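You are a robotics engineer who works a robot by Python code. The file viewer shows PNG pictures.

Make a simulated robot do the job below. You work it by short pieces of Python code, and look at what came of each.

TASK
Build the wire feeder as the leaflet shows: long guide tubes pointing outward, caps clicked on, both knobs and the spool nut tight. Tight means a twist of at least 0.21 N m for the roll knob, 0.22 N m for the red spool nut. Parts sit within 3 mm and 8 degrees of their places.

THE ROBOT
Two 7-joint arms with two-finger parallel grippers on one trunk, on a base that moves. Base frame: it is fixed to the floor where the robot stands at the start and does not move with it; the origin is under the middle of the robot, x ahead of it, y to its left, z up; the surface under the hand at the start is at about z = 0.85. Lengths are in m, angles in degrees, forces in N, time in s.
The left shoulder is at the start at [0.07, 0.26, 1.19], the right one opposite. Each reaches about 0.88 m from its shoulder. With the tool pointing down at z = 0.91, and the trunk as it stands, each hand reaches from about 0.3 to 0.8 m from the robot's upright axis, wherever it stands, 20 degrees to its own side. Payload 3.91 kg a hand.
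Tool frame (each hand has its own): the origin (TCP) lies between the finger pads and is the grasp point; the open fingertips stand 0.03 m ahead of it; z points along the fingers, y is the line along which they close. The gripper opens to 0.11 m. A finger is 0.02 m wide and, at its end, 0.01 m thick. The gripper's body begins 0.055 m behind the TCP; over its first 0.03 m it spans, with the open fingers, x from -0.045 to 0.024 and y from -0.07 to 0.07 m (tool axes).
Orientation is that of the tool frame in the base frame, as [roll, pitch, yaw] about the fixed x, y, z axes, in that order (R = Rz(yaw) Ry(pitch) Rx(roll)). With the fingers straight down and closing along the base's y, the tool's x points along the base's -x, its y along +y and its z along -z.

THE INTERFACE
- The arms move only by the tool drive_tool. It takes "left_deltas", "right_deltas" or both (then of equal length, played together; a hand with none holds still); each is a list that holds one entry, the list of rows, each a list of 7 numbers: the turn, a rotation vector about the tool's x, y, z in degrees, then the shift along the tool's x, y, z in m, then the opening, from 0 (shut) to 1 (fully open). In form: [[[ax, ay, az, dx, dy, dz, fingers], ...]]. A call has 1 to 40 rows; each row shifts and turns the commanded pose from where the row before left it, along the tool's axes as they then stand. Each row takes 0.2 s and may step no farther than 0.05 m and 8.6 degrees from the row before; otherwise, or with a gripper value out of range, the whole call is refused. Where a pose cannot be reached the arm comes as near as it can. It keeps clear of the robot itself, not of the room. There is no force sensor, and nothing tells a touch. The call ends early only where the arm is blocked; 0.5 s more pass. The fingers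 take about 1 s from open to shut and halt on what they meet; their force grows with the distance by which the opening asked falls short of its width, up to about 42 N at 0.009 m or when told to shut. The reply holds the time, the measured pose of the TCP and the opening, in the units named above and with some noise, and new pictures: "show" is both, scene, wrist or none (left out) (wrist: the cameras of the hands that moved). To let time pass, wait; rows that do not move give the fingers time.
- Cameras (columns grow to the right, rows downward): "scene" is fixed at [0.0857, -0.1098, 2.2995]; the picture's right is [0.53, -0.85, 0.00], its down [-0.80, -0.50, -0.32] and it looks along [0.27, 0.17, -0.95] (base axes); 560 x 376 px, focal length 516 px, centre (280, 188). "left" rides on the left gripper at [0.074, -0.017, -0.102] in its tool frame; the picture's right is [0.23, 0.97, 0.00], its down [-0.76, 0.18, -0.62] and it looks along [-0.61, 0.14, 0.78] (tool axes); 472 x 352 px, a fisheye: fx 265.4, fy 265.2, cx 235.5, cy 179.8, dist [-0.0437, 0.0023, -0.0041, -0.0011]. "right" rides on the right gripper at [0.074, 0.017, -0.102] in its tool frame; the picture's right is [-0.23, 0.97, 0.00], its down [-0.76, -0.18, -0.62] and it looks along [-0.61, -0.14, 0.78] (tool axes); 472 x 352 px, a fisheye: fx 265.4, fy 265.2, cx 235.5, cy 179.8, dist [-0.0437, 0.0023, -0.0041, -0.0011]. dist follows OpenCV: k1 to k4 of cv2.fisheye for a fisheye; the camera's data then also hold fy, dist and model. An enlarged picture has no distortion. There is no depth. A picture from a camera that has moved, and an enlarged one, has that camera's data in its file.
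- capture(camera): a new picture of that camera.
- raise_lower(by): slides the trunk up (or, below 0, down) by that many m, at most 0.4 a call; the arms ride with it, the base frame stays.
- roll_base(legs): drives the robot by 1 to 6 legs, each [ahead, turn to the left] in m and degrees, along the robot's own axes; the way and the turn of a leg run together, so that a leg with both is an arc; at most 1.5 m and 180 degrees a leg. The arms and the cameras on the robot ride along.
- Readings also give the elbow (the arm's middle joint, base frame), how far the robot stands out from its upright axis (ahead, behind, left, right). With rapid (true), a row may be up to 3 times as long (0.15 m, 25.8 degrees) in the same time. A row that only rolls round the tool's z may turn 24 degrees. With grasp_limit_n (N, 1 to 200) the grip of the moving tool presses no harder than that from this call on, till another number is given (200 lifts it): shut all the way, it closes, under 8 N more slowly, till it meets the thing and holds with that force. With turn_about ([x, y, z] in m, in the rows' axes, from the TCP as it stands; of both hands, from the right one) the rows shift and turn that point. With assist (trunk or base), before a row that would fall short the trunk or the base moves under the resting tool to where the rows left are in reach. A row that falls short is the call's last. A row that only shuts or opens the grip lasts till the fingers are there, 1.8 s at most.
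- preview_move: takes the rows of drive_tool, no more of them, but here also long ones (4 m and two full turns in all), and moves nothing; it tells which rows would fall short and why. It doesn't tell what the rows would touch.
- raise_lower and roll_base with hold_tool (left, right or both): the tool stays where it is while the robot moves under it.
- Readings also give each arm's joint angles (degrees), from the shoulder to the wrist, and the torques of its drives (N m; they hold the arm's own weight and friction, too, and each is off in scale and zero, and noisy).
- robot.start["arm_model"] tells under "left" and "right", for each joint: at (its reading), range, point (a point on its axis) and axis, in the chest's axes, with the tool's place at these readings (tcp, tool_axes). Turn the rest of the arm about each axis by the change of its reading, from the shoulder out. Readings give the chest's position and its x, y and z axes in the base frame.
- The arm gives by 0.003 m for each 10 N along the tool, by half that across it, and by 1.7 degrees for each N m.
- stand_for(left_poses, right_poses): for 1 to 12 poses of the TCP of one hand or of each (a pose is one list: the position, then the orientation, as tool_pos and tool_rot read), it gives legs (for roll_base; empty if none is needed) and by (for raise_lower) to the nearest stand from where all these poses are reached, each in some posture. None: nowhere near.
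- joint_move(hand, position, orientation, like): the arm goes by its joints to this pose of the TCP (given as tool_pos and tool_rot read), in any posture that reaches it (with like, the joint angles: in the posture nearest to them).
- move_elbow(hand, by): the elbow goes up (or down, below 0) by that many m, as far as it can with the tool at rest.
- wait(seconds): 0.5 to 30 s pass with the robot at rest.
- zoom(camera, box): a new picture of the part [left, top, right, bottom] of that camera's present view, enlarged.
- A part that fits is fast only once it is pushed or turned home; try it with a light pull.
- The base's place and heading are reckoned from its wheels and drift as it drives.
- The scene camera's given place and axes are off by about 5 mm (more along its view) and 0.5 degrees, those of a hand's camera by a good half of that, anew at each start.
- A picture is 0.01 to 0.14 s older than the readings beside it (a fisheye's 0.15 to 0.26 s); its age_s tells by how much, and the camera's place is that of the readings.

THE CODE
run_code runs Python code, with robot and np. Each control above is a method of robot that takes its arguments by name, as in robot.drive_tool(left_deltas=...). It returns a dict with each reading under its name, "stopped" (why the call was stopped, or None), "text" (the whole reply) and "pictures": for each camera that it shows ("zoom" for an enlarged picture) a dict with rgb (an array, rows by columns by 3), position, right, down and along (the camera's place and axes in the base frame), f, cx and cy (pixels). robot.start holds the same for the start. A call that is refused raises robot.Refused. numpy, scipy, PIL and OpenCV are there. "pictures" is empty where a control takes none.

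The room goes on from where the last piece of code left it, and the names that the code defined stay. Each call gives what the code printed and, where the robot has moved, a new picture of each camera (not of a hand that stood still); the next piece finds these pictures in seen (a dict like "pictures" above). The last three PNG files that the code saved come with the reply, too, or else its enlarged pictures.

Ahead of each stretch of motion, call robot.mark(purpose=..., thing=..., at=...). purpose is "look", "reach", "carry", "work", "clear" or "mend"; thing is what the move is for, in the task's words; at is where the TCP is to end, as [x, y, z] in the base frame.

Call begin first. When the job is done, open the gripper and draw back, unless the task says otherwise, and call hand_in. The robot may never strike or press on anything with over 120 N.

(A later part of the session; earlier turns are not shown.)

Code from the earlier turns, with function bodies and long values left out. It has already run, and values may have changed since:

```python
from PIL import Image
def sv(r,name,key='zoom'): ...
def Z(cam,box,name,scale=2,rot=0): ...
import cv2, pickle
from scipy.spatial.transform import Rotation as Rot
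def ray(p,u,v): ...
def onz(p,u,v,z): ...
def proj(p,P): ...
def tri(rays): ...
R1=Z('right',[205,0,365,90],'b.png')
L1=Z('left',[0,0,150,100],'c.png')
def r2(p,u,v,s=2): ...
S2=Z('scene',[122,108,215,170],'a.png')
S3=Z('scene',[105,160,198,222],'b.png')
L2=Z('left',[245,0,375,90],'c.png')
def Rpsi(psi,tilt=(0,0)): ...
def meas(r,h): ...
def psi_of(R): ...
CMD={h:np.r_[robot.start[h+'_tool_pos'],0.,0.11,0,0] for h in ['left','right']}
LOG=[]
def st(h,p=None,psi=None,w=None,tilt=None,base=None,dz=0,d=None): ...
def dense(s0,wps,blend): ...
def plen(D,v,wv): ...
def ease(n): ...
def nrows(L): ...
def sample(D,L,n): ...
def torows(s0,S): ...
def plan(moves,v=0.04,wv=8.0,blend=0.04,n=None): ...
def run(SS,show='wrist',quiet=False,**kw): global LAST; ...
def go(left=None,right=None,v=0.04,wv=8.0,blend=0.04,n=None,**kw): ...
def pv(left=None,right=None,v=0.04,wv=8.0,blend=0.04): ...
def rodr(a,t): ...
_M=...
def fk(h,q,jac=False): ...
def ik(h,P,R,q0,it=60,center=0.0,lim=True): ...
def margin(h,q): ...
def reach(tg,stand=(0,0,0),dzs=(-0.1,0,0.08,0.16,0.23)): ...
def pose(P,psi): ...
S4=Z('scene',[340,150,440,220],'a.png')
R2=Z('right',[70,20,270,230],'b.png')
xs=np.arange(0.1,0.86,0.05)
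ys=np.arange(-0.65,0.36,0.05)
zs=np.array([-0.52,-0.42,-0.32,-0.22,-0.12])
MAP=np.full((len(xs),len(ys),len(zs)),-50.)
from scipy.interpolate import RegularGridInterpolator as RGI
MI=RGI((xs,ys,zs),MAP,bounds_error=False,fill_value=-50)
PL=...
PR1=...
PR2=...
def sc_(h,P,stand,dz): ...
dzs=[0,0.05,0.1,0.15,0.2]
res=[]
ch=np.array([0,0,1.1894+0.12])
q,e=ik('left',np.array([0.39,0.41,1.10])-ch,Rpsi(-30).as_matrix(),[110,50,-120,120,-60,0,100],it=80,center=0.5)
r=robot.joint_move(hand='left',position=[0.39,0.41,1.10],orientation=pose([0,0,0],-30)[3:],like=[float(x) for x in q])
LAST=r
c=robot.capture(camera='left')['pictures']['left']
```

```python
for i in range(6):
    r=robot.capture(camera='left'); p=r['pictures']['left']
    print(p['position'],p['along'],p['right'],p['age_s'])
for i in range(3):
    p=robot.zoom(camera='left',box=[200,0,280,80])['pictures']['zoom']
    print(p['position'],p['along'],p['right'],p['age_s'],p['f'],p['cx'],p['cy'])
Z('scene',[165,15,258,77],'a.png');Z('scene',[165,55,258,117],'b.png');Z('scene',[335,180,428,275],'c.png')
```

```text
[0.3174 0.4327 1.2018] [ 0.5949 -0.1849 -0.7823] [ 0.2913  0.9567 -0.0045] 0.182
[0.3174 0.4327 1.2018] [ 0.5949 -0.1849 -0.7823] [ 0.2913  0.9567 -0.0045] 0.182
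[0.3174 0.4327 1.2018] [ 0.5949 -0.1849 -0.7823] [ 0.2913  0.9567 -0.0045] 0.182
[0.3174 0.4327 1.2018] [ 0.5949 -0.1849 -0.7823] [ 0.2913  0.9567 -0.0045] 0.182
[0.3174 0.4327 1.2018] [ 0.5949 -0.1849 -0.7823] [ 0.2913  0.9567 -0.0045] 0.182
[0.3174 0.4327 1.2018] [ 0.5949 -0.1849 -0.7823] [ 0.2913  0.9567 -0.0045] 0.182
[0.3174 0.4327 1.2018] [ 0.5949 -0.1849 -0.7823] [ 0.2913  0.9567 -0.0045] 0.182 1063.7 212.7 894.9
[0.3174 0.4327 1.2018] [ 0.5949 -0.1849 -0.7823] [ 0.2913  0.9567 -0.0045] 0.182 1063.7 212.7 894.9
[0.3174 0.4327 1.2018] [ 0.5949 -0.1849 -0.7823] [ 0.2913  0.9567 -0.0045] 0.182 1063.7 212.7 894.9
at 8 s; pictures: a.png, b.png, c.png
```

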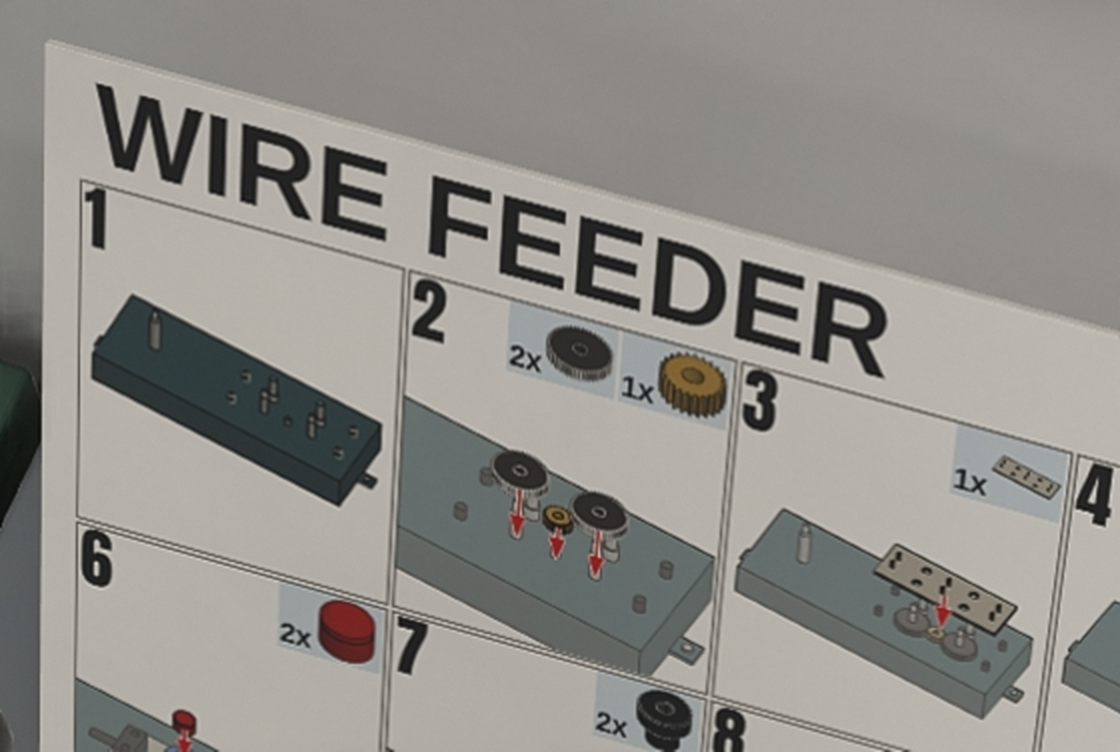

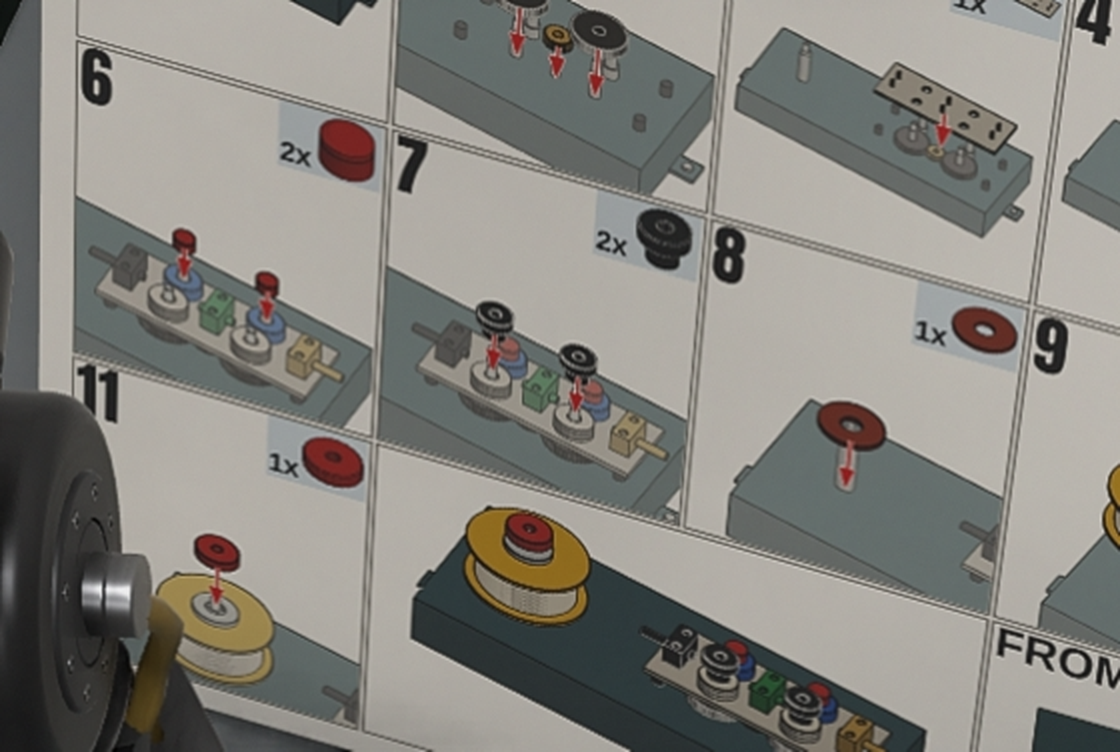

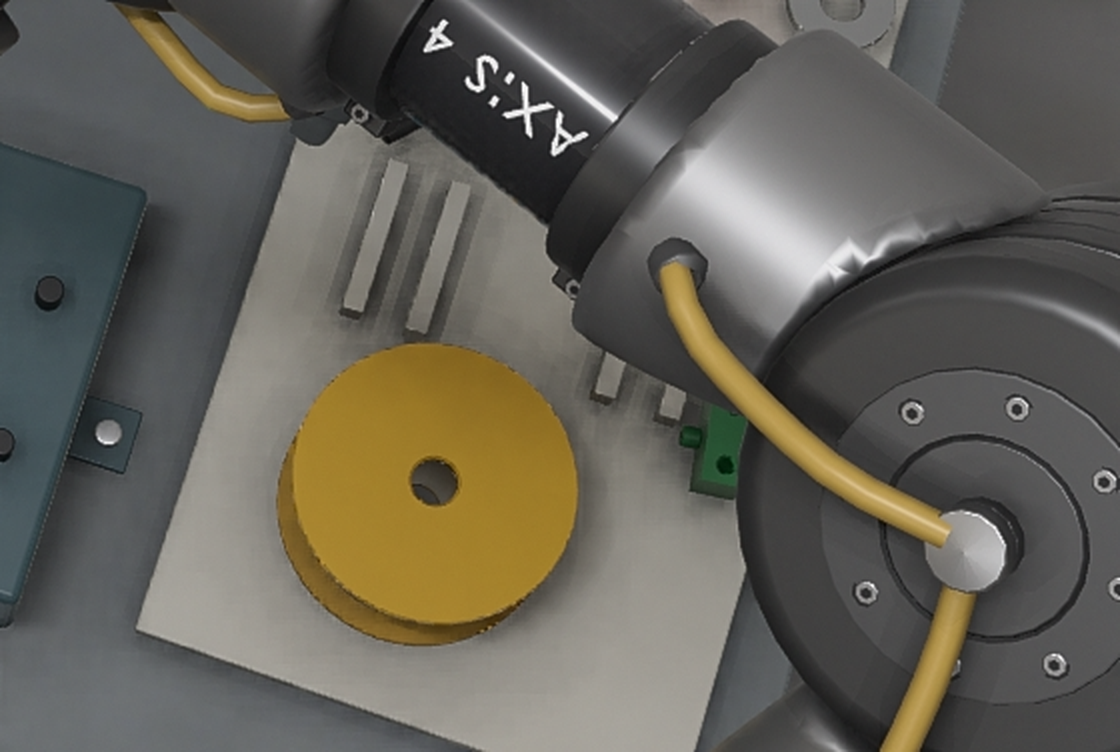

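```python
from scipy import ndimage as ndi
from scipy.optimize import least_squares
from PIL import ImageDraw
CAM={}   # present full view of each camera
def refresh(cams=('left','right','scene')):
    for c in cams: CAM[c]=robot.capture(camera=c)['pictures'][c]
CAL={c:np.zeros(6) for c in ['left','right','scene']}  # mount corrections in camera axes: rotvec(rad), shift(m)
def fix(p,cam,cal=None):
    k=CAL[cam] if cal is None else cal
    R=Rot.from_matrix(np.array([p['right'],p['down'],p['along']]).T).as_matrix(); q=dict(p); q['raw']=(np.array(p['position']),R); q['cam']=cam
    q['position']=np.array(p['position'])+R@k[3:]; R2=R@Rot.from_rotvec(k[:3]).as_matrix()
    q['right'],q['down'],q['along']=R2.T; return q
def shot(cam,P,size):
    c=fix(CAM[cam],cam); P=np.array(P,float)
    pts=proj(c,P+size*np.array([[1,0,0],[-1,0,0],[0,1,0],[0,-1,0],[.7,.7,0],[-.7,.7,0],[.7,-.7,0],[-.7,-.7,0]]))
    lo=pts.min(0);hi=pts.max(0); H,W=c['rgb'].shape[:2]
    box=[max(0,lo[0]),max(0,lo[1]),min(W,hi[0]),min(H,hi[1])]
    if box[2]-box[0]<8 or box[3]-box[1]<8: return None
    box=[int(np.floor(box[0])),int(np.floor(box[1])),int(np.ceil(box[2])),int(np.ceil(box[3]))]
    return fix(robot.zoom(camera=cam,box=box)['pictures']['zoom'],cam)
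def samp(p,P):
    uv=proj(p,P.reshape(-1,3))-0.5
    im=p['rgb'].astype(np.float32)
    return np.stack([ndi.map_coordinates(im[...,k],[uv[:,1],uv[:,0]],order=1,mode='constant',cval=np.nan) for k in range(3)],-1).reshape(P.shape[:-1]+(3,))
def fitc(p,C,r,band=0.002,pol=0,arcs=None,fixr=False,n=120,iters=3,wt=None):
    C=np.array(C,float); a=np.linspace(0,360,n,endpoint=False)
    if arcs is not None:
        o=np.array(p['position'])-C; a0=np.degrees(np.arctan2(o[1],o[0]))   # arcs are measured from the direction to the camera
        a=np.concatenate([np.arange(x,y,360/n) for x,y in arcs])+a0
    a=np.radians(a); d=np.c_[np.cos(a),np.sin(a),0*a]
    for it in range(iters):
        b=band if it==0 else max(band/(1+it*1.0),0.0004); t=np.arange(-b-3e-4,b+3e-4,2.5e-5)
        I=samp(p,C+d[:,None,:]*(r+t)[None,:,None]); ok=~np.isnan(I).any((1,2)); I=np.nan_to_num(I)
        I=ndi.gaussian_filter1d(I,1.0,axis=0,mode='nearest') if arcs is None else I
        G=ndi.gaussian_filter1d(I,4,axis=1,order=1)
        g=np.linalg.norm(G,axis=2) if pol==0 else pol*(G@(np.ones(3)/1.7 if wt is None else np.array(wt)))
        g=g[:,12:-12]; k=g.argmax(1); s=g.max(1); rr=r+t[12:-12][k]; ok&=s>0
        pts=(C+d*rr[:,None])[ok]; w=np.sqrt(np.minimum(s[ok]/np.median(s[ok]),1.5))
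        f=lambda x:(np.hypot(pts[:,0]-x[0],pts[:,1]-x[1])-(r if fixr else x[2]))*w*1e3
        o=least_squares(f,[C[0],C[1],r],loss='cauchy',f_scale=0.15 if it==0 else 0.06,x_scale=1e-3)
        C[:2]=o.x[:2]; r=r if fixr else o.x[2]
    res=np.abs(f(o.x)/w); return dict(C=C,r=r,pts=pts,inl=float((res<0.12).mean()),p=p)
def tile(p,circs=(),pts=None,size=400,gain=None,label='',crop=None,lines=()):
    rgb=p['rgb']; H,W=rgb.shape[:2]
    if crop is not None:
        uv=proj(p,np.array(crop[0])+crop[1]*np.array([[1,0,0],[-1,0,0],[0,1,0],[0,-1,0],[.7,.7,0],[-.7,.7,0],[.7,-.7,0],[-.7,-.7,0]])); c=(uv.min(0)+uv.max(0))/2; hs=(uv.max(0)-uv.min(0)).max()/2; x0,y0=c-hs; s=size/(2*hs)
    else: x0=y0=0; s=size/max(H,W)
    im=cv2.warpAffine(rgb,np.array([[s,0,-x0*s+0.5*s-0.5],[0,s,-y0*s+0.5*s-0.5]]),(size,size),flags=cv2.INTER_CUBIC)
    if gain: im=(255*np.clip(im/255.,0,1)**gain).astype(np.uint8)
    im=np.ascontiguousarray(im)
    T=lambda P:((proj(p,P)-[x0,y0])*s-0.5)
    for C,r in circs:
        a=np.radians(np.arange(0,360,10)); uv=T(np.array(C)+r*np.c_[np.cos(a),np.sin(a),0*a])
        for u in uv: cv2.circle(im,tuple(np.round(u*16).astype(int).tolist()),16,(0,255,0),-1,cv2.LINE_AA,4)
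    for A,B in lines:
        uv=T(np.linspace(A,B,16))
        for u in uv: cv2.circle(im,tuple(np.round(u*16).astype(int).tolist()),16,(0,255,255),-1,cv2.LINE_AA,4)
    if pts is not None and len(pts):
        for u in T(pts): cv2.circle(im,tuple(np.round(u*16).astype(int).tolist()),10,(255,0,255),-1,cv2.LINE_AA,4)
    cv2.putText(im,label,(4,16),cv2.FONT_HERSHEY_SIMPLEX,0.5,(255,255,0),1,cv2.LINE_AA); return im
def sheet(ims,name,cols=3):
    ims=list(ims)
    while len(ims)%cols: ims.append(np.zeros_like(ims[0]))
    Image.fromarray(np.vstack([np.hstack(ims[i:i+cols]) for i in range(0,len(ims),cols)])).save(name)
refresh()
PART=dict(gearA=[0.4625,0.5425,0.862],gearB=[0.3005,0.470,0.862],pinion=[0.359,0.4285,0.862],capA=[0.4287,0.437,0.866],capB=[0.289,0.40,0.866],knobA=[0.4895,0.4695,0.876],knobB=[0.250,0.445,0.876],steelA=[0.3756,0.570,0.866],steelB=[0.400,0.474,0.866],blueA=[0.299,0.556,0.866],blueB=[0.228,0.519,0.866])
RAD=dict(gear=.025,pini=.013,capA=.009,capB=.009,knob=.015,stee=.0165,blue=.0165)
V0={}
ims=[]
for k in ['pinion','steelA','steelB','capA','gearA','knobA']:
    p=shot('left',PART[k],0.035); V0[k]=p; ims.append(tile(p,[(PART[k],RAD[k[:4]])],label=k,crop=(PART[k],0.03),gain=0.7))
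sheet(ims,'a.png')
```

```text
at 8 s; pictures: a.png
```

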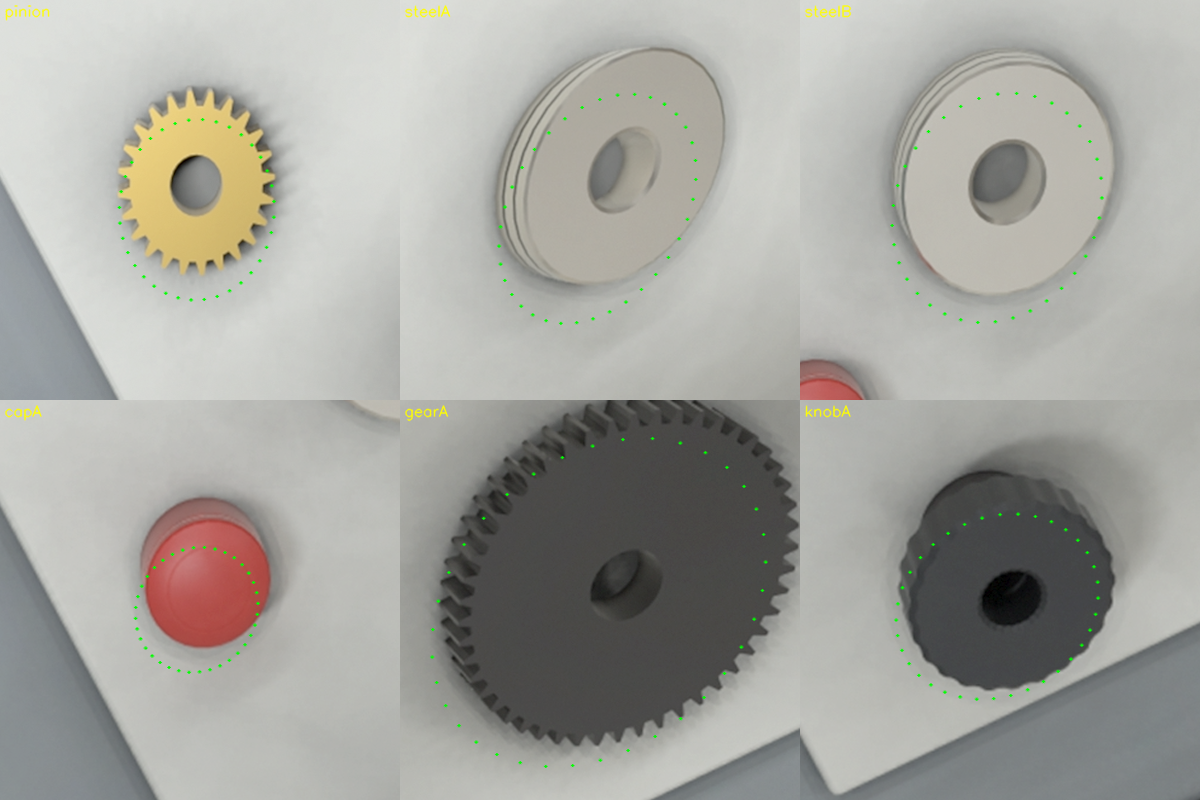

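```python
def rect(p,C,half,res=1e-4,ang=0):
    t=np.arange(-half,half+res/2,res); X,Y=np.meshgrid(t,-t); c,s=np.cos(np.radians(ang)),np.sin(np.radians(ang))
    P=np.stack([C[0]+c*X-s*Y,C[1]+s*X+c*Y,np.full_like(X,C[2])],-1); return samp(p,P),P
def findc(p,C,r,search=0.007,pol=0,rs=(1,),res=1e-4):
    I,P=rect(p,C,r*max(rs)+search+5e-4,res); nanm=ndi.binary_dilation(np.isnan(I).any(2),iterations=6); I=np.nan_to_num(I)
    gx=ndi.gaussian_filter(I,(1.5,1.5,0),order=(0,1,0)); gy=ndi.gaussian_filter(I,(1.5,1.5,0),order=(1,0,0)); gx[nanm]=0; gy[nanm]=0
    best=None
    for f in rs:
        R=r*f/res; n=int(R+3); yy,xx=np.mgrid[-n:n+1,-n:n+1]; rho=np.hypot(xx,yy)+1e-9; ring=np.exp(-(rho-R)**2/2/1.2**2); ring/=ring.sum()
        fl=lambda a,k:cv2.filter2D(a.astype(np.float32),-1,k.astype(np.float32),borderType=cv2.BORDER_CONSTANT)
        if pol==0:
            a=(gx*gx-gy*gy).sum(2); b=(2*gx*gy).sum(2); m=(gx*gx+gy*gy).sum(2); nn=m+1.0
            S=fl(a/nn,ring*(xx*xx-yy*yy)/rho**2)+fl(b/nn,ring*2*xx*yy/rho**2)
        else:
            a=gx.mean(2);b=gy.mean(2); nn=np.sqrt(a*a+b*b+4); S=pol*(fl(a/nn,ring*xx/rho)+fl(b/nn,ring*yy/rho))
        S[np.hypot(P[...,0]-C[0],P[...,1]-C[1])>search]=-9
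        i=np.unravel_index(S.argmax(),S.shape)
        if best is None or S[i]>best[0]: best=(S[i],P[i],r*f)
    return best
def circ(p,C,r,search=0.006,pol=0,rs=(1,),**kw):
    s,C2,r2_=findc(p,C,r,search,pol,rs); o=fitc(p,C2,r2_,band=0.0004,pol=pol,**kw); o['score']=s; return o
FR=dict(pini=.0043,stee=.006,capA=.009,capB=.009,gear=.0053,knob=.0045,blue=.0058)
def show_fits(fits,name='a.png',cols=3,size=360,gain=0.7,mul=2.2):
    sheet([tile(o['p'],[(o['C'],o['r'])],label=k,crop=(o['C'],max(o['r']*mul,o['r']+0.004) if o['r']<0.008 else o['r']+0.006),gain=gain,size=size) for k,o in fits.items()],name,cols)
    for k,o in fits.items(): print(k,o['C'],'r %.2f inl %.2f'%(o['r']*1e3,o['inl']))
fits={k:circ(p,PART[k],FR[k[:4]],0.009,rs=(0.88,.94,1,1.06,1.12)) for k,p in V0.items()}
show_fits(fits)
FL0=Z('left',[90,95,170,175],'b.png'); FL1=Z('left',[295,135,375,215],'c.png')
```

```text
pinion [0.3553 0.4295 0.862 ] r 4.34 inl 0.98
steelA [0.3707 0.5744 0.866 ] r 6.10 inl 1.00
steelB [0.3964 0.4763 0.866 ] r 6.09 inl 1.00
capA [0.4255 0.4394 0.866 ] r 9.13 inl 0.89
gearA [0.46  0.547 0.862] r 5.37 inl 0.78
knobA [0.4884 0.4718 0.876 ] r 4.43 inl 1.00
at 8 s; pictures: a.png, b.png, c.png
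```

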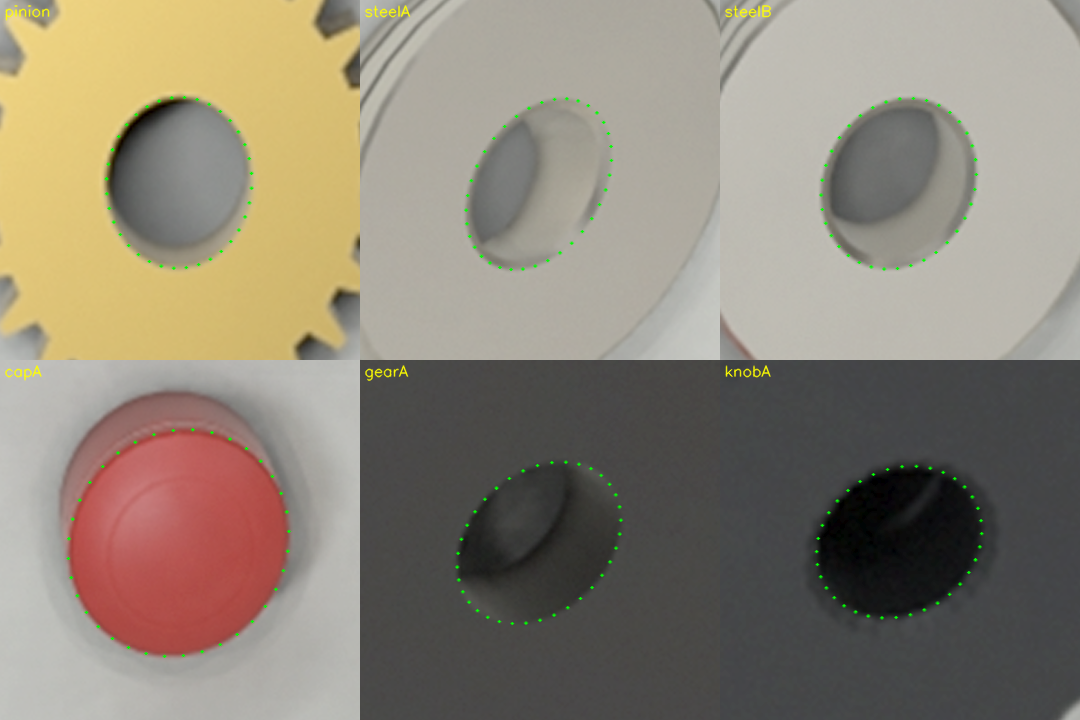

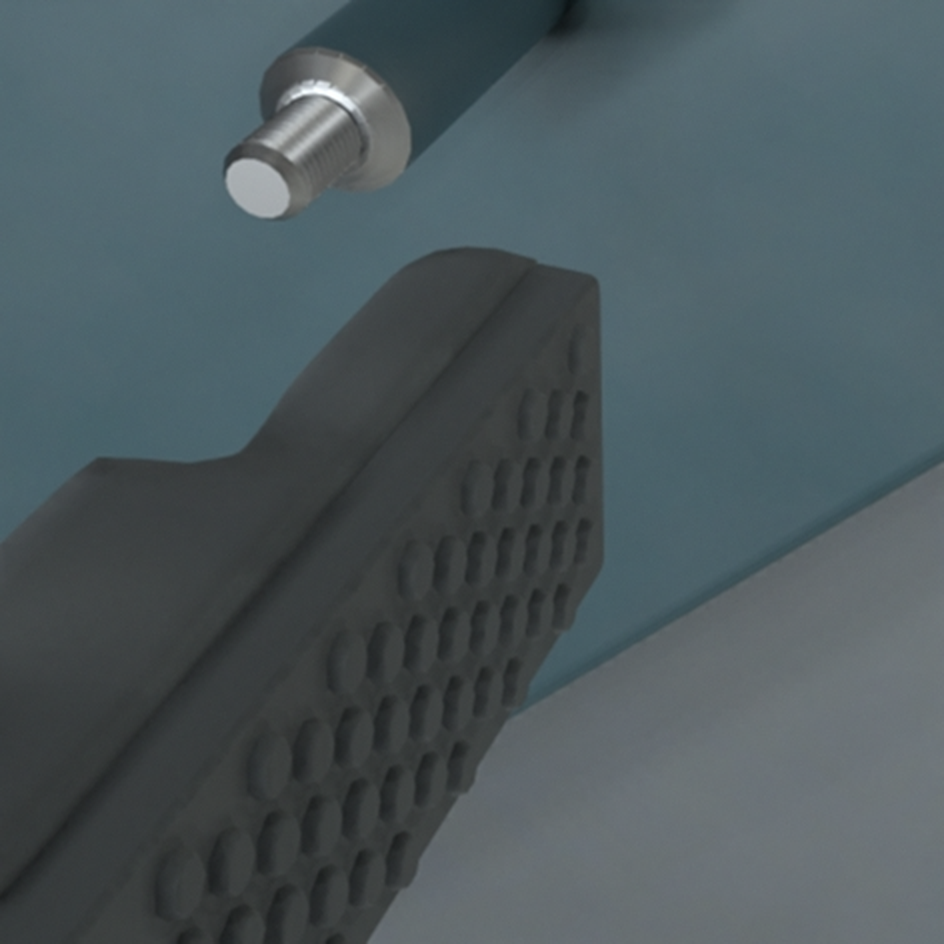

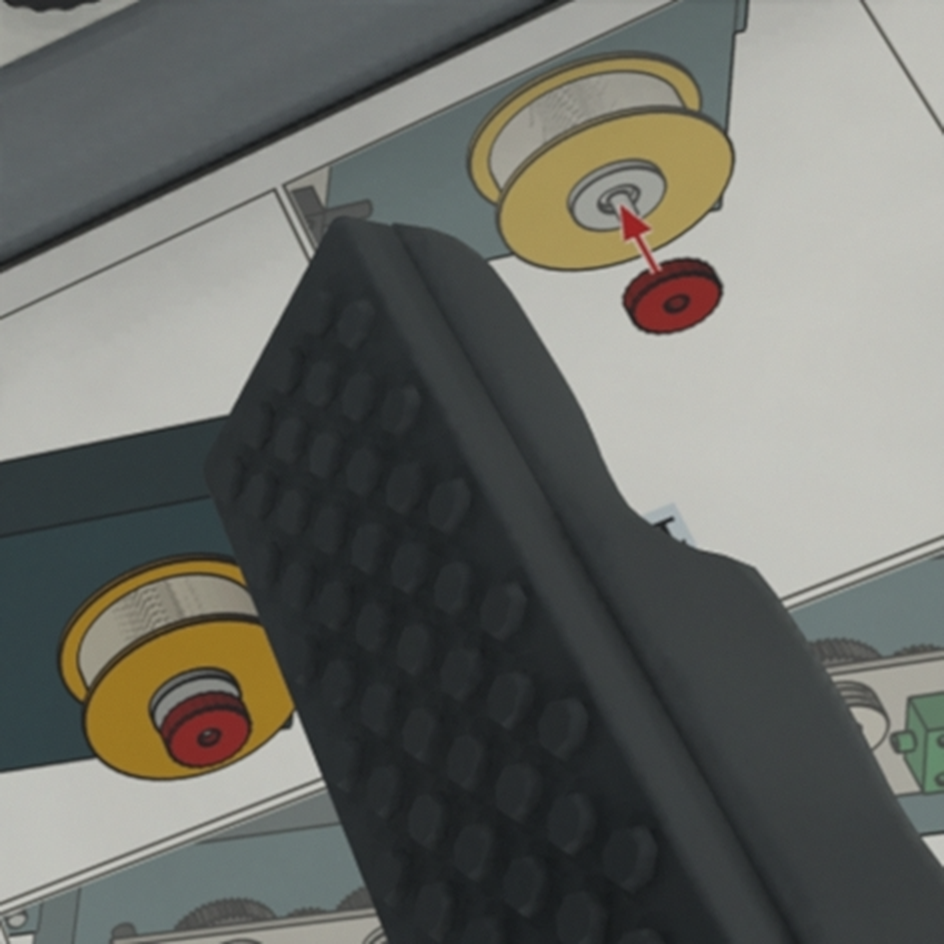

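```python
FEAT={k:dict(C=np.array(PART[k],float)+[-0.003,0.002,0],r=FR[k[:4]],pol=0) for k in PART}
for k,o in fits.items(): FEAT[k].update(C=o['C'].copy(),r=o['r'])
for k,C,r in [('D1',[0.3891,0.1139,0.9454],.003),('D2',[0.4063,0.0441,0.9458],.003),('P',[0.3976,0.079,0.9124],.0028),('I1',[0.4223,0.122,0.9419],.0036),('I2',[0.4396,0.0519,0.9405],.0036),('post',[0.367,0.284,0.96],.003)]:
    FEAT[k]=dict(C=np.array(C),r=r,pol=-1)
VIEWS=[]; OBS=[]
def view_id(p):
    for i,v in enumerate(VIEWS):
        if v['cam']==p['cam'] and np.allclose(v['pos'],p['raw'][0],atol=1e-7) and np.allclose(v['R'],p['raw'][1],atol=1e-7): return i
    h=p['cam']
    VIEWS.append(dict(cam=h,pos=p['raw'][0],R=p['raw'][1],cmd=CMD[h].copy() if h in CMD else None,meas=meas(LAST,h) if h in CMD else None,q=LAST.get(h+'_joint angles'),epoch=EPOCH)); return len(VIEWS)-1
EPOCH=0
def add(k,o):
    p=o['p']; d=o['C']-p['position']; d=np.array([p['right'],p['down'],p['along']])@d; i=view_id(p)
    OBS[:]=[x for x in OBS if not(x['v']==i and x['k']==k)]
    OBS.append(dict(v=i,k=k,d=d/np.linalg.norm(d),rr=o['r']/np.linalg.norm(d),f=p['f']))
def observe(cam,names,search=0.005,rs=(.94,1,1.06),mininl=0.6,keep=True):
    fits={}
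    for k in names:
        F=FEAT[k]; uv=proj(fix(CAM[cam],cam),F['C'])[0]; H,W=CAM[cam]['rgb'].shape[:2]
        if not(4<uv[0]<W-4 and 4<uv[1]<H-4): continue
        p=shot(cam,F['C'],F['r']+search+0.003)
        if p is None: continue
        try: o=circ(p,F['C'],F['r'],search,F['pol'],rs)
        except Exception as e: print(k,'fail',e); continue
        fits[k]=o
        if keep and o['inl']>=mininl: add(k,o)
    return fits
for k,o in fits.items(): add(k,o)
f1=observe('left',['post','D1','I1','P','D2'],0.008,rs=(.85,.92,1,1.08,1.16)); show_fits(f1,'a.png',cols=5,size=240)
f2=observe('right',['post','D1','I1','P','D2','I2'],0.006,rs=(.85,.92,1,1.08,1.16)); show_fits(f2,'b.png',cols=6,size=200)
```

```text
post [0.3664 0.2765 0.96  ] r 3.14 inl 1.00
D1 [0.3886 0.1124 0.9454] r 2.96 inl 1.00
I1 [0.4218 0.12   0.9419] r 4.15 inl 0.80
P [0.3977 0.0711 0.9124] r 3.36 inl 1.00
D2 [0.4051 0.0495 0.9458] r 2.92 inl 0.36
I1 [0.421  0.1229 0.9419] r 3.64 inl 0.65
P [0.3962 0.0803 0.9124] r 2.68 inl 0.70
D2 [0.4052 0.0452 0.9458] r 2.97 inl 1.00
I2 [0.438  0.0534 0.9405] r 3.60 inl 0.70
at 8 s; pictures: a.png, b.png
```

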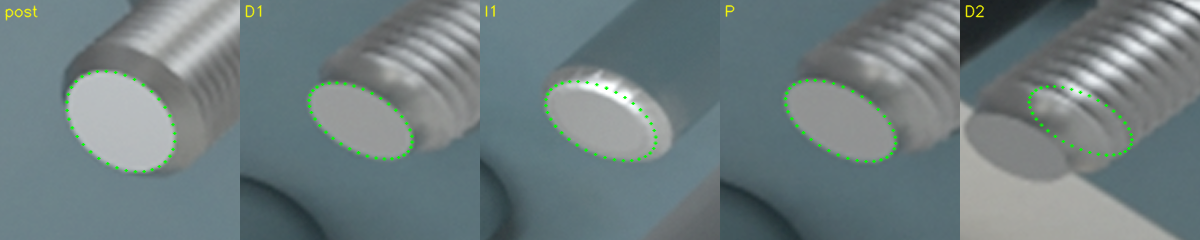

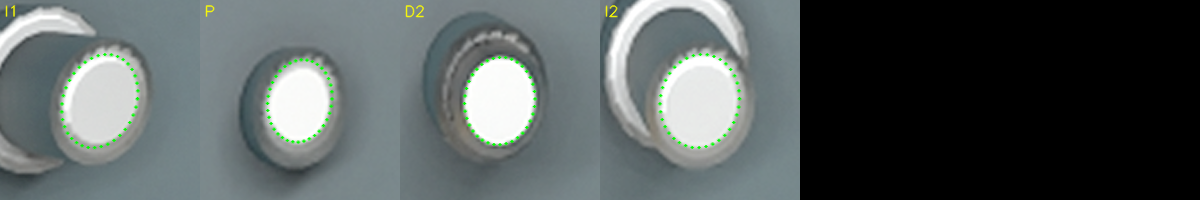

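```python
vl=view_id(f1['post']['p']); vr=view_id(f2['D2']['p'])
OBS[:]=[x for x in OBS if not((x['v']==vl and x['k'] in('I1','P','D2')) or (x['v']==vr and x['k'] in('I1','P','I2')))]
# the start views
_cmd={h:CMD[h].copy() for h in CMD}; _last=LAST; LAST=robot.start
for h in CMD: CMD[h]=np.r_[robot.start[h+'_tool_pos'],0.,0.11,0,0]
ff={}
for p,cam,ks in [(L2,'left',['pinion','steelA','steelB','knobA','gearA','capA']),(L1,'left',['D1','D2']),(R1,'right',['D1','D2'])]:
    for k in ks:
        o=circ(fix(p,cam),FEAT[k]['C'],FEAT[k]['r'],0.005,FEAT[k]['pol']); ff[cam[0]+k]=o
        if o['inl']>0.6: add(k,o)
CMD.update(_cmd); LAST=_last
show_fits(ff,'a.png',cols=5,size=240)
fr=observe('right',[],0.006)
FR0=robot.zoom(camera='right',box=[95,135,175,215])['pictures']['zoom']; FR1=robot.zoom(camera='right',box=[300,92,380,172])['pictures']['zoom']
FING=[('left',fix(FL0,'left'),0.11),('left',fix(FL1,'left'),0.11),('right',fix(FR0,'right'),0.11),('right',fix(FR1,'right'),0.11)]
robot.mark(purpose='reach',thing='brass pinion',at=[0.356,0.4295,0.885])
r=go(left=[st('left',[0.356,0.4295,0.985],-62,0.07)],right=[st('right',[0.49,-0.17,1.14],-45)])
```

```text
lpinion [0.3561 0.4312 0.862 ] r 4.23 inl 0.92
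lsteelA [0.3713 0.5754 0.866 ] r 6.01 inl 0.68
lsteelB [0.397 0.478 0.866] r 5.96 inl 0.81
lknobA [0.4878 0.4735 0.876 ] r 4.91 inl 0.58
lgearA [0.4607 0.5478 0.862 ] r 5.09 inl 0.41
lcapA [0.4265 0.4408 0.866 ] r 9.07 inl 0.71
lD1 [0.391  0.1138 0.9454] r 3.05 inl 0.62
lD2 [0.4081 0.0445 0.9458] r 3.03 inl 0.47
rD1 [0.3876 0.1143 0.9454] r 2.99 inl 1.00
rD2 [0.4046 0.0443 0.9458] r 2.99 inl 1.00
left n 8 pos [0.3566 0.4291 0.9851] err mm [ 0.6 -0.4  0.1] rot err [-0.  -0.1 -0.2] psi -62.0 w 0.0697 
   q [107.6, 68.8, -128.5, 128.2, -68.5, -8.3, 83.8] tq [19.29, -5.47, 6.47, -0.03, -0.12, 0.06, 0.01]
right n 8 pos [ 0.4906 -0.17    1.1403] err mm [0.6 0.  0.3] rot err [ 0.1 -0.2 -0.1] psi -45.0 w 0.1098 
   q [121.0, 21.7, -118.3, 111.4, -65.0, 20.9, -138.0] tq [20.92, 0.55, 6.06, -3.0, -0.03, 0.04, -0.02]
at 11 s; pictures: scene, right, left, a.png
```

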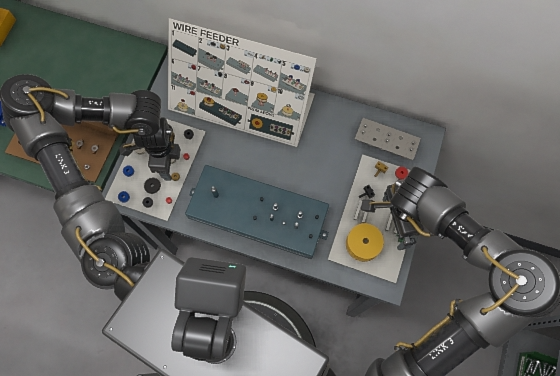

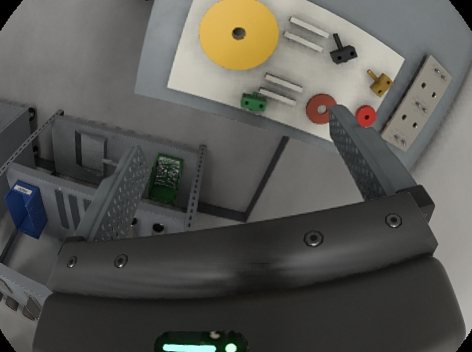

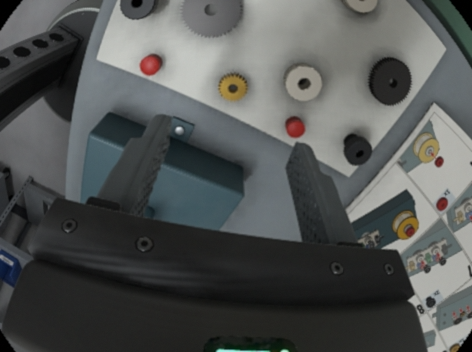

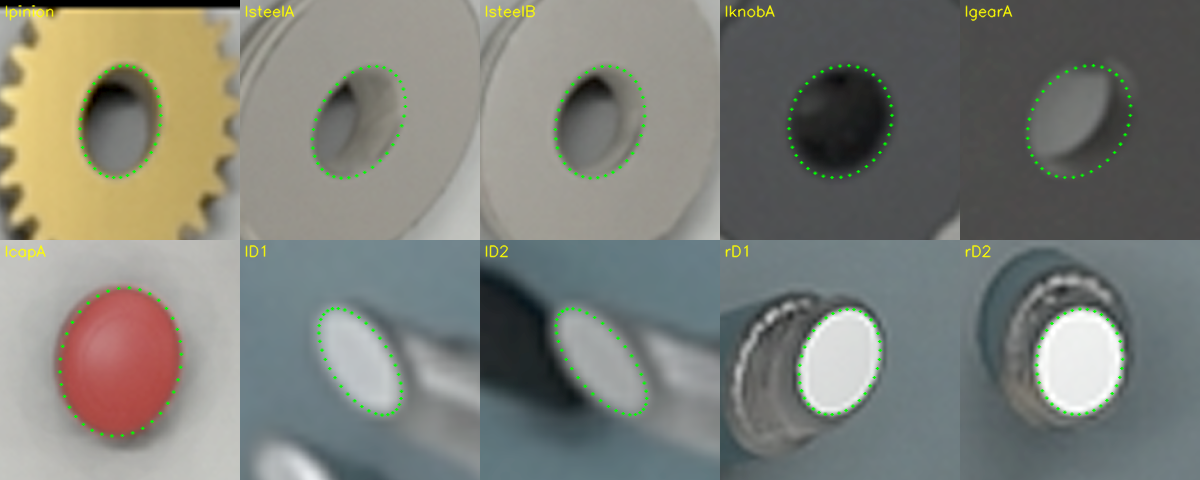

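```python
refresh()
f1=observe('left',list(PART),0.005); show_fits(f1,'a.png',cols=5,size=240)
for k,C,r in [('spool',[0.475,-0.139,0.9],.008),('brake',[0.654,-0.171,0.857],.008),('nut',[0.726,-0.133,0.866],.0045),('washer',[0.73,-0.181,0.858],.008)]: FEAT[k]=dict(C=np.array(C),r=r,pol=0)
f2=observe('right',['spool','brake','nut'],0.007,rs=(.9,.95,1,1.05,1.1)); show_fits(f2,'b.png',cols=5,size=240)
f3=observe('scene',['D1','D2','post','spool','steelA','steelB','capB','knobB','blueA','blueB','gearB','knobA','gearA'],0.008,keep=False); show_fits(f3,'c.png',cols=5,size=240)
FING+= [('left',fix(robot.zoom(camera='left',box=b)['pictures']['zoom'],'left'),LAST['left_width']) for b in ([125,100,205,180],[262,130,342,210])]
```

```text
gearA [0.4605 0.5459 0.862 ] r 5.45 inl 0.80
gearB [0.2933 0.4699 0.862 ] r 5.43 inl 0.82
pinion [0.3546 0.4268 0.862 ] r 4.41 inl 1.00
capA [0.4253 0.4374 0.866 ] r 9.20 inl 0.77
capB [0.2825 0.399  0.866 ] r 9.22 inl 0.94
knobA [0.4902 0.4695 0.876 ] r 4.50 inl 1.00
steelB [0.3962 0.4744 0.866 ] r 6.18 inl 1.00
spool [ 0.4762 -0.1375  0.9   ] r 8.24 inl 1.00
brake [ 0.6573 -0.1693  0.857 ] r 8.21 inl 0.91
nut [ 0.7282 -0.1288  0.866 ] r 4.48 inl 0.98
D1 [0.3904 0.1072 0.9454] r 2.95 inl 1.00
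D2 [0.4068 0.0374 0.9458] r 2.94 inl 1.00
post [0.3697 0.2834 0.96  ] r 2.96 inl 1.00
spool [ 0.4765 -0.1446  0.9   ] r 8.50 inl 0.53
steelA [0.371  0.5832 0.866 ] r 6.49 inl 0.33
steelB [0.3951 0.472  0.866 ] r 6.66 inl 0.38
capB [0.2898 0.3986 0.866 ] r 9.01 inl 0.82
knobB [0.251  0.4431 0.876 ] r 4.42 inl 0.69
blueA [0.3004 0.5547 0.866 ] r 5.96 inl 0.67
blueB [0.229  0.5174 0.866 ] r 5.96 inl 0.59
gearB [0.3013 0.4686 0.862 ] r 5.31 inl 0.86
knobA [0.4903 0.4674 0.876 ] r 4.37 inl 0.80
gearA [0.456  0.5516 0.862 ] r 4.90 inl 0.32
at 11 s; pictures: a.png, b.png, c.png
```

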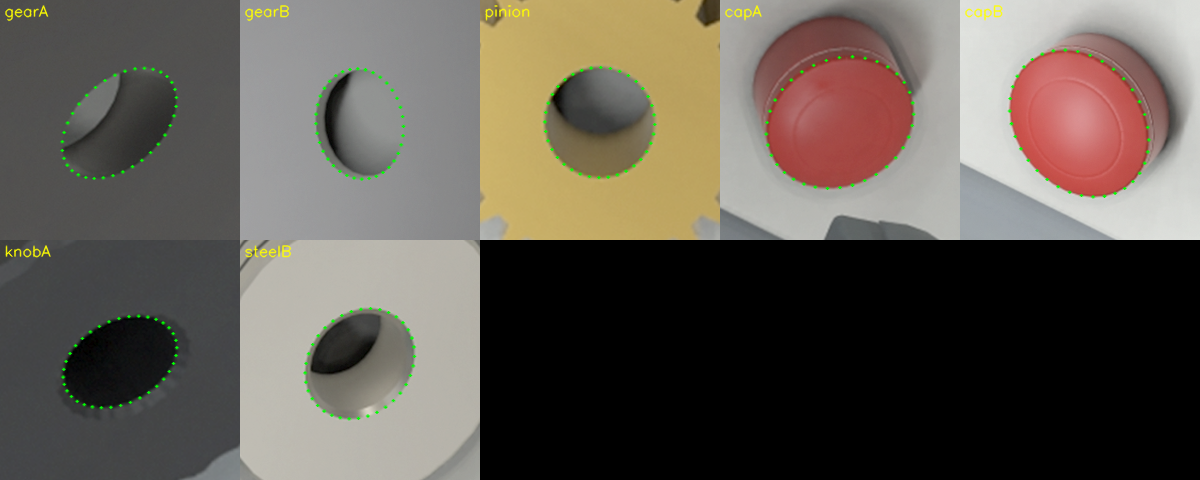

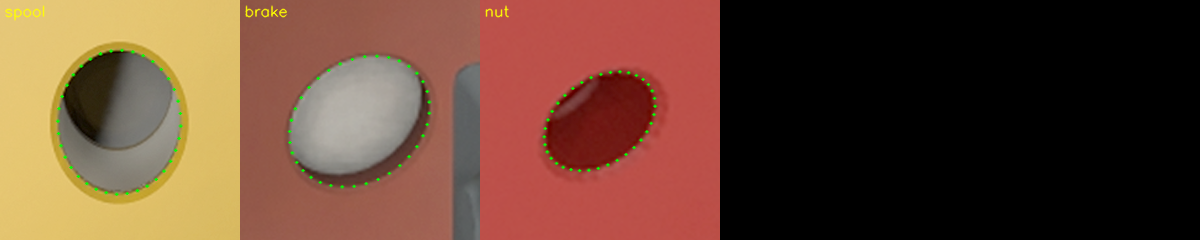

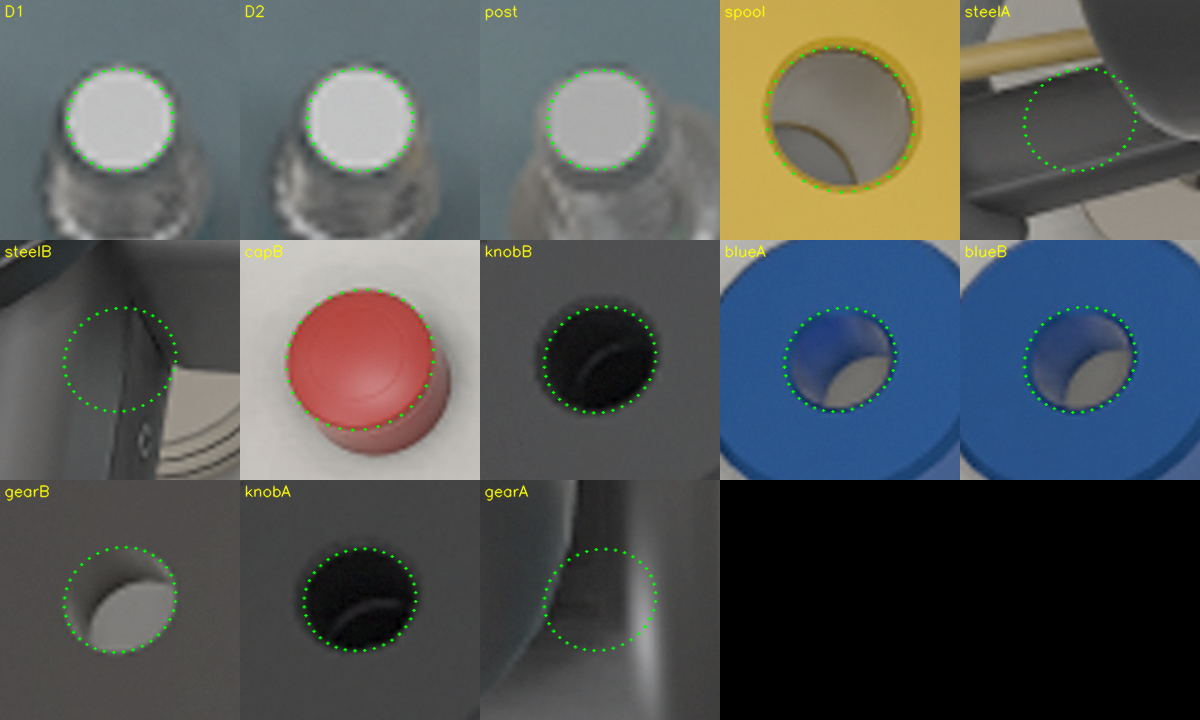

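```python
for k in ['D1','D2','post','capB','knobB','blueA','blueB','gearB','knobA']: add(k,f3[k])
for p,ks in [(S2,['steelA','steelB','capA','gearA']),(S3,['pinion']),(S4,['nut','brake','washer'])]:
    for k in ks:
        o=circ(fix(p,'scene'),FEAT[k]['C'],FEAT[k]['r'],0.009,0,rs=(.94,1,1.06)); print(k,o['C'],o['r'],o['inl'])
        if o['inl']>0.6: add(k,o)
for k in ['spool','nut','brake','washer']:
    o=circ(fix(R2,'right'),FEAT[k]['C'],FEAT[k]['r'],0.007,0,rs=(.94,1,1.06)); print(k,o['C'],o['r'],o['inl'])
    if o['inl']>0.45: add(k,o)
for i,v in enumerate(VIEWS):
    if v['meas'] is not None:
        p,R=v['meas']; Rc=Rpsi(v['cmd'][3])
        print(i,v['cam'],'meas',R.inv().apply(v['pos']-p)*1e3,(R.inv()*Rot.from_matrix(v['R'])).as_rotvec(degrees=True),'cmd',Rc.inv().apply(v['pos']-v['cmd'][:3])*1e3,(Rc.inv()*Rot.from_matrix(v['R'])).as_rotvec(degrees=True))
```

```text
steelA [0.3763 0.5683 0.866 ] 0.005927761997130792 0.85
steelB [0.4009 0.4722 0.866 ] 0.005953018632208012 0.9666666666666667
capA [0.4293 0.4353 0.866 ] 0.008785656205396153 0.5416666666666666
gearA [0.4636 0.5408 0.862 ] 0.005263264798236684 0.6333333333333333
pinion [0.3602 0.4266 0.862 ] 0.004217034681604923 0.8583333333333333
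nut [ 0.7235 -0.1371  0.866 ] 0.004403989204745145 0.5333333333333333
brake [ 0.6553 -0.1768  0.857 ] 0.008039954975229429 0.7333333333333333
washer [ 0.7286 -0.1858  0.858 ] 0.007493906430443553 0.3416666666666667
spool [ 0.4755 -0.1392  0.9   ] 0.008293577433197752 0.7333333333333333
nut [ 0.7289 -0.1337  0.866 ] 0.004644769279184483 0.4666666666666667
brake [ 0.6559 -0.1711  0.857 ] 0.006980238875117212 0.35833333333333334
washer [ 0.7318 -0.1817  0.858 ] 0.007983754956269884 0.2916666666666667
0 left meas [  73.8069  -17.4182 -102.2698] [-32.4078 -25.917   73.6798] cmd [  74.2234  -16.6412 -101.8   ] [-32.3075 -26.0123  73.7463]
1 right meas [  71.7231   17.723  -101.4564] [-27.3677 -34.3153  98.7274] cmd [  72.1   17.  -102.1] [-27.3859 -34.4705  98.6755]
2 left meas [  74.   -16.6 -102.5] [-32.45   -25.826   73.7603] cmd [  74.   -16.6 -102.5] [-32.45   -25.826   73.7603]
3 right meas [  72.821    16.7209 -102.6566] [-27.3298 -34.4087  98.8306] cmd [  73.    16.9 -102.5] [-27.3482 -34.564   98.7786]
4 left meas [  74.4336  -18.3163 -102.0301] [-32.5255 -25.8     73.7642] cmd [  73.9123  -18.2347 -102.    ] [-32.6245 -25.8159  73.55  ]
5 right meas [  73.436    17.7703 -101.7881] [-27.4773 -34.5609  98.7815] cmd [  73.3977   18.2434 -101.8   ] [-27.6074 -34.7544  98.6198]
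at 11 s; pictures: none, as the robot has not moved
```

```python
OBS[:]=[x for x in OBS if not(VIEWS[x['v']]['cam']=='right' and x['k']=='nut' and x['v']==3)]
EXTRA=[]  # further residual functions of (cal dict)
def BA(sp=0.0001,sr=0.01,apply=False,verbose=True,sig=0.25):
    names=sorted({x['k'] for x in OBS}); ni={k:i for i,k in enumerate(names)}; cams=['left','right','scene']
    nv=len(VIEWS); X0=np.array([FEAT[k]['C'] for k in names])
    ov=np.array([x['v'] for x in OBS]); ok=np.array([ni[x['k']] for x in OBS]); od=np.array([x['d'] for x in OBS])
    vc=np.array([cams.index(v['cam']) for v in VIEWS]); vp=np.array([v['pos'] for v in VIEWS]); vR=np.array([v['R'] for v in VIEWS])
    sg=np.array([sig/(3000 if VIEWS[x['v']]['cam']=='scene' else 1500)*(3 if x['k'].startswith('cap') else 1)*x.get('s',1) for x in OBS])
    e1=np.cross(od,[0,1,0.]); e1/=np.linalg.norm(e1,axis=1)[:,None]; e2=np.cross(od,e1)
    ps=np.array([[np.radians(.3)]*3+[.003]*3]*2+[[np.radians(.5)]*3+[.005,.005,.01]])
    def un(x): return x[:18].reshape(3,6)*1e-3,x[18:18+6*nv].reshape(nv,6)*1e-3,X0+x[18+6*nv:].reshape(-1,3)*1e-3
    def f(x,parts=False):
        cal,dv,X=un(x); k=cal[vc]
        pos=vp+np.einsum('nij,nj->ni',vR,k[:,3:])+dv[:,3:]; R=Rot.from_rotvec(dv[:,:3]).as_matrix()@vR@Rot.from_rotvec(k[:,:3]).as_matrix()
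        d=np.einsum('nji,nj->ni',R[ov],X[ok]-pos[ov]); L=np.linalg.norm(d,axis=1); d=d/L[:,None]
        e=np.c_[(d*e1).sum(1),(d*e2).sum(1)]
        if parts: return e*L[:,None]*1e3
        e=e/sg[:,None]; n=np.linalg.norm(e,axis=1)+1e-9; e=e*(np.sqrt(4*np.log1p(n*n/4))/n)[:,None]
        ex=[g(dict(zip(cams,cal))) for g in EXTRA]
        return np.concatenate([e.ravel(),(cal/ps).ravel(),(dv/np.r_[[np.radians(sr)]*3,[sp]*3]).ravel(),((X-X0)/0.02).ravel()]+ex)
    x0=np.r_[np.concatenate([CAL[c] for c in cams])*1e3,np.zeros(6*nv+X0.size)]
    o=least_squares(f,x0,method='lm' if len(x0)<200 else 'trf'); cal,dv,X=un(o.x); sd=np.sqrt(np.diag(np.linalg.inv(o.jac.T@o.jac))); e=f(o.x,True)
    if verbose:
        print('cost %.1f n %d rms mm %.3f'%(2*o.cost,2*len(OBS)-X0.size,np.sqrt((e**2).mean())))
        for i,c in enumerate(cams): print(c,'rot deg',np.round(np.degrees(cal[i,:3]),3),'+-',np.round(np.degrees(sd[6*i:6*i+3]*1e-3),3),'mm',np.round(cal[i,3:]*1e3,2),'+-',np.round(sd[6*i+3:6*i+6],2))
        print('big:',[(x['v'],x['k'],round(float(np.hypot(*q)),2)) for x,q in zip(OBS,e) if np.hypot(*q)>0.15])
    if apply:
        for i,c in enumerate(cams): CAL[c]=cal[i].copy()
        for k in names:
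            rs=[x['rr']*np.linalg.norm(X[ni[k]]-vp[x['v']]-vR[x['v']]@cal[vc[x['v']],3:]) for x in OBS if x['k']==k]
            FEAT[k]['C']=X[ni[k]].copy(); FEAT[k]['r']=float(np.median(rs)); FEAT[k]['sd']=sd[18+6*nv+3*ni[k]:][:3]
            if verbose>1: print(k.ljust(7),np.round(X[ni[k]]*1e3,2),'+-',np.round(FEAT[k]['sd'],2),'r',np.round(np.array(rs)*1e3,2))
    return dv
dv=BA(0.0005,0.06); print(np.round(np.c_[np.degrees(dv[:,:3]),dv[:,3:]*1e3],2))
dv=BA(0.00005,0.005,apply=True,verbose=2)
```

```text
cost 12.9 n 31 rms mm 0.023
left rot deg [ 0.218  0.048 -0.013] +- [0.112 0.145 0.108] mm [ 1.99 -1.37 -0.1 ] +- [1.07 1.42 1.71]
right rot deg [ 0.032 -0.023 -0.207] +- [0.216 0.188 0.189] mm [ 0.17 -0.38  1.25] +- [1.72 1.74 1.85]
scene rot deg [ 0.016 -0.291 -0.412] +- [0.141 0.154 0.118] mm [-0.39 -0.99 -4.16] +- [3.71 3.39 3.86]
big: []
[[-0.02 -0.04 -0.01  0.2  -0.22  0.02]
 [-0.01  0.01 -0.   -0.12 -0.13 -0.01]
 [-0.    0.03  0.02 -0.24 -0.04  0.24]
 [ 0.02 -0.02  0.01  0.19  0.25 -0.01]
 [ 0.01  0.01 -0.01  0.11  0.16 -0.29]
 [-0.    0.01 -0.   -0.12 -0.05 -0.01]
 [ 0.    0.    0.01  0.    0.01  0.01]]
cost 84.1 n 31 rms mm 0.217
left rot deg [0.094 0.251 0.021] +- [0.087 0.13  0.059] mm [ 0.77 -2.18 -0.92] +- [0.7  1.31 1.64]
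right rot deg [ 0.172 -0.068 -0.623] +- [0.058 0.073 0.087] mm [2.5  0.37 1.72] +- [0.93 1.29 1.58]
scene rot deg [ 0.214 -0.309 -0.55 ] +- [0.121 0.135 0.054] mm [-0.76  3.96 -3.69] +- [3.48 3.12 2.91]
big: [(0, 'capA', 0.49), (2, 'pinion', 1.1), (2, 'steelA', 0.16), (2, 'steelB', 1.21), (2, 'capA', 0.34), (2, 'D1', 0.87)]
D1      [387.46 114.52 943.22] +- [0.33 0.71 2.03] r [2.97 3.06 2.99 2.97]
D2      [405.05  44.72 942.47] +- [0.38 0.84 2.19] r [2.98 3.01 2.96]
blueA   [292.12 562.19 867.4 ] +- [ 2.69  8.48 17.95] r [5.98]
blueB   [220.93 524.09 866.97] +- [ 1.86  8.11 18.22] r [5.98]
brake   [ 654.34 -167.22  860.24] +- [2.55 1.45 6.1 ] r [8.08 8.04]
capA    [422.39 441.85 869.82] +- [0.48 0.48 2.13] r [9.01 8.98 9.02]
capB    [282.67 404.16 870.51] +- [0.44 0.44 2.07] r [8.99 9.01]
gearA   [454.35 547.25 869.66] +- [0.44 0.49 2.11] r [5.24 5.26 5.26]
gearB   [293.15 473.46 868.99] +- [0.43 0.36 2.05] r [5.24 5.3 ]
knobA   [481.31 473.64 885.03] +- [0.42 0.49 2.08] r [4.3  4.3  4.36]
knobB   [243.79 449.81 876.74] +- [ 2.18  7.33 18.51] r [4.43]
nut     [ 726.01 -126.9   865.65] +- [11.79  1.28 16.19] r [4.45]
pinion  [352.38 432.13 869.17] +- [0.38 0.42 2.03] r [4.24 4.16 4.25 4.21]
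post    [362.09 287.24 971.79] +- [0.39 0.53 1.99] r [2.98 2.95]
spool   [ 476.28 -137.3   902.5 ] +- [0.96 0.33 2.55] r [8.15 8.22]
steelA  [367.7  575.64 869.45] +- [0.52 0.36 2.35] r [6.03 5.96 5.94]
steelB  [392.4  478.06 873.39] +- [0.39 0.42 2.06] r [5.95 5.86 5.96 5.94]
at 11 s; pictures: none, as the robot has not moved
```

```python
dv=BA(0.0004,0.05,apply=True,verbose=False)
def nominal(h):
    P=[];R=[]
    for v in VIEWS:
        if v['cam']==h: p,Rt=v['meas']; P.append(Rt.inv().apply(v['pos']-p)); R.append(Rt.inv()*Rot.from_matrix(v['R']))
    for c,r,pics in LOG:
        if h in pics:
            p,Rt=meas(r,h); q=pics[h]; P.append(Rt.inv().apply(np.array(q['position'])-p)); R.append(Rt.inv()*Rot.from_matrix(np.array([q['right'],q['down'],q['along']]).T))
    s=-1 if h=='left' else 1
    P0=np.array([0.074,0.017*s,-0.102]); return P0+np.clip(np.mean(P,0)-P0,-5e-4,5e-4),Rot.concatenate(R).mean()
NOM={h:nominal(h) for h in CMD}
def toolpose(p):
    t,Rm=NOM[p['cam']]; pos,R=p['raw']; Rt=Rot.from_matrix(R)*Rm.inv(); return pos-Rt.apply(t),Rt
def refix(p,cal=None):
    q=dict(p); q['position']=p['raw'][0]; q['right'],q['down'],q['along']=p['raw'][1].T; return fix(q,p['cam'],cal)
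def fingtile(p,w,size=472):
    p=refix(p); t,Rt=toolpose(p); L=[]
    for s in (-1,1):
        c=[t+Rt.apply([x,s*w/2,z]) for x,z in [(0.01,0),(0.01,0.03),(-0.01,0.03),(-0.01,0)]]
        L+=[(c[0],c[1]),(c[1],c[2]),(c[2],c[3]),(c[1],c[1]+Rt.apply([0,s*0.01,0]))]
    return tile(p,lines=L,size=size,gain=0.6,label='%s %.4f'%(p['cam'],w))
sheet([fingtile(p,w,600) for h,p,w in FING if h=='left'],'a.png',2)
sheet([fingtile(p,w,600) for h,p,w in FING if h=='right'],'b.png',2)
```

```text
at 11 s; pictures: a.png, b.png
```

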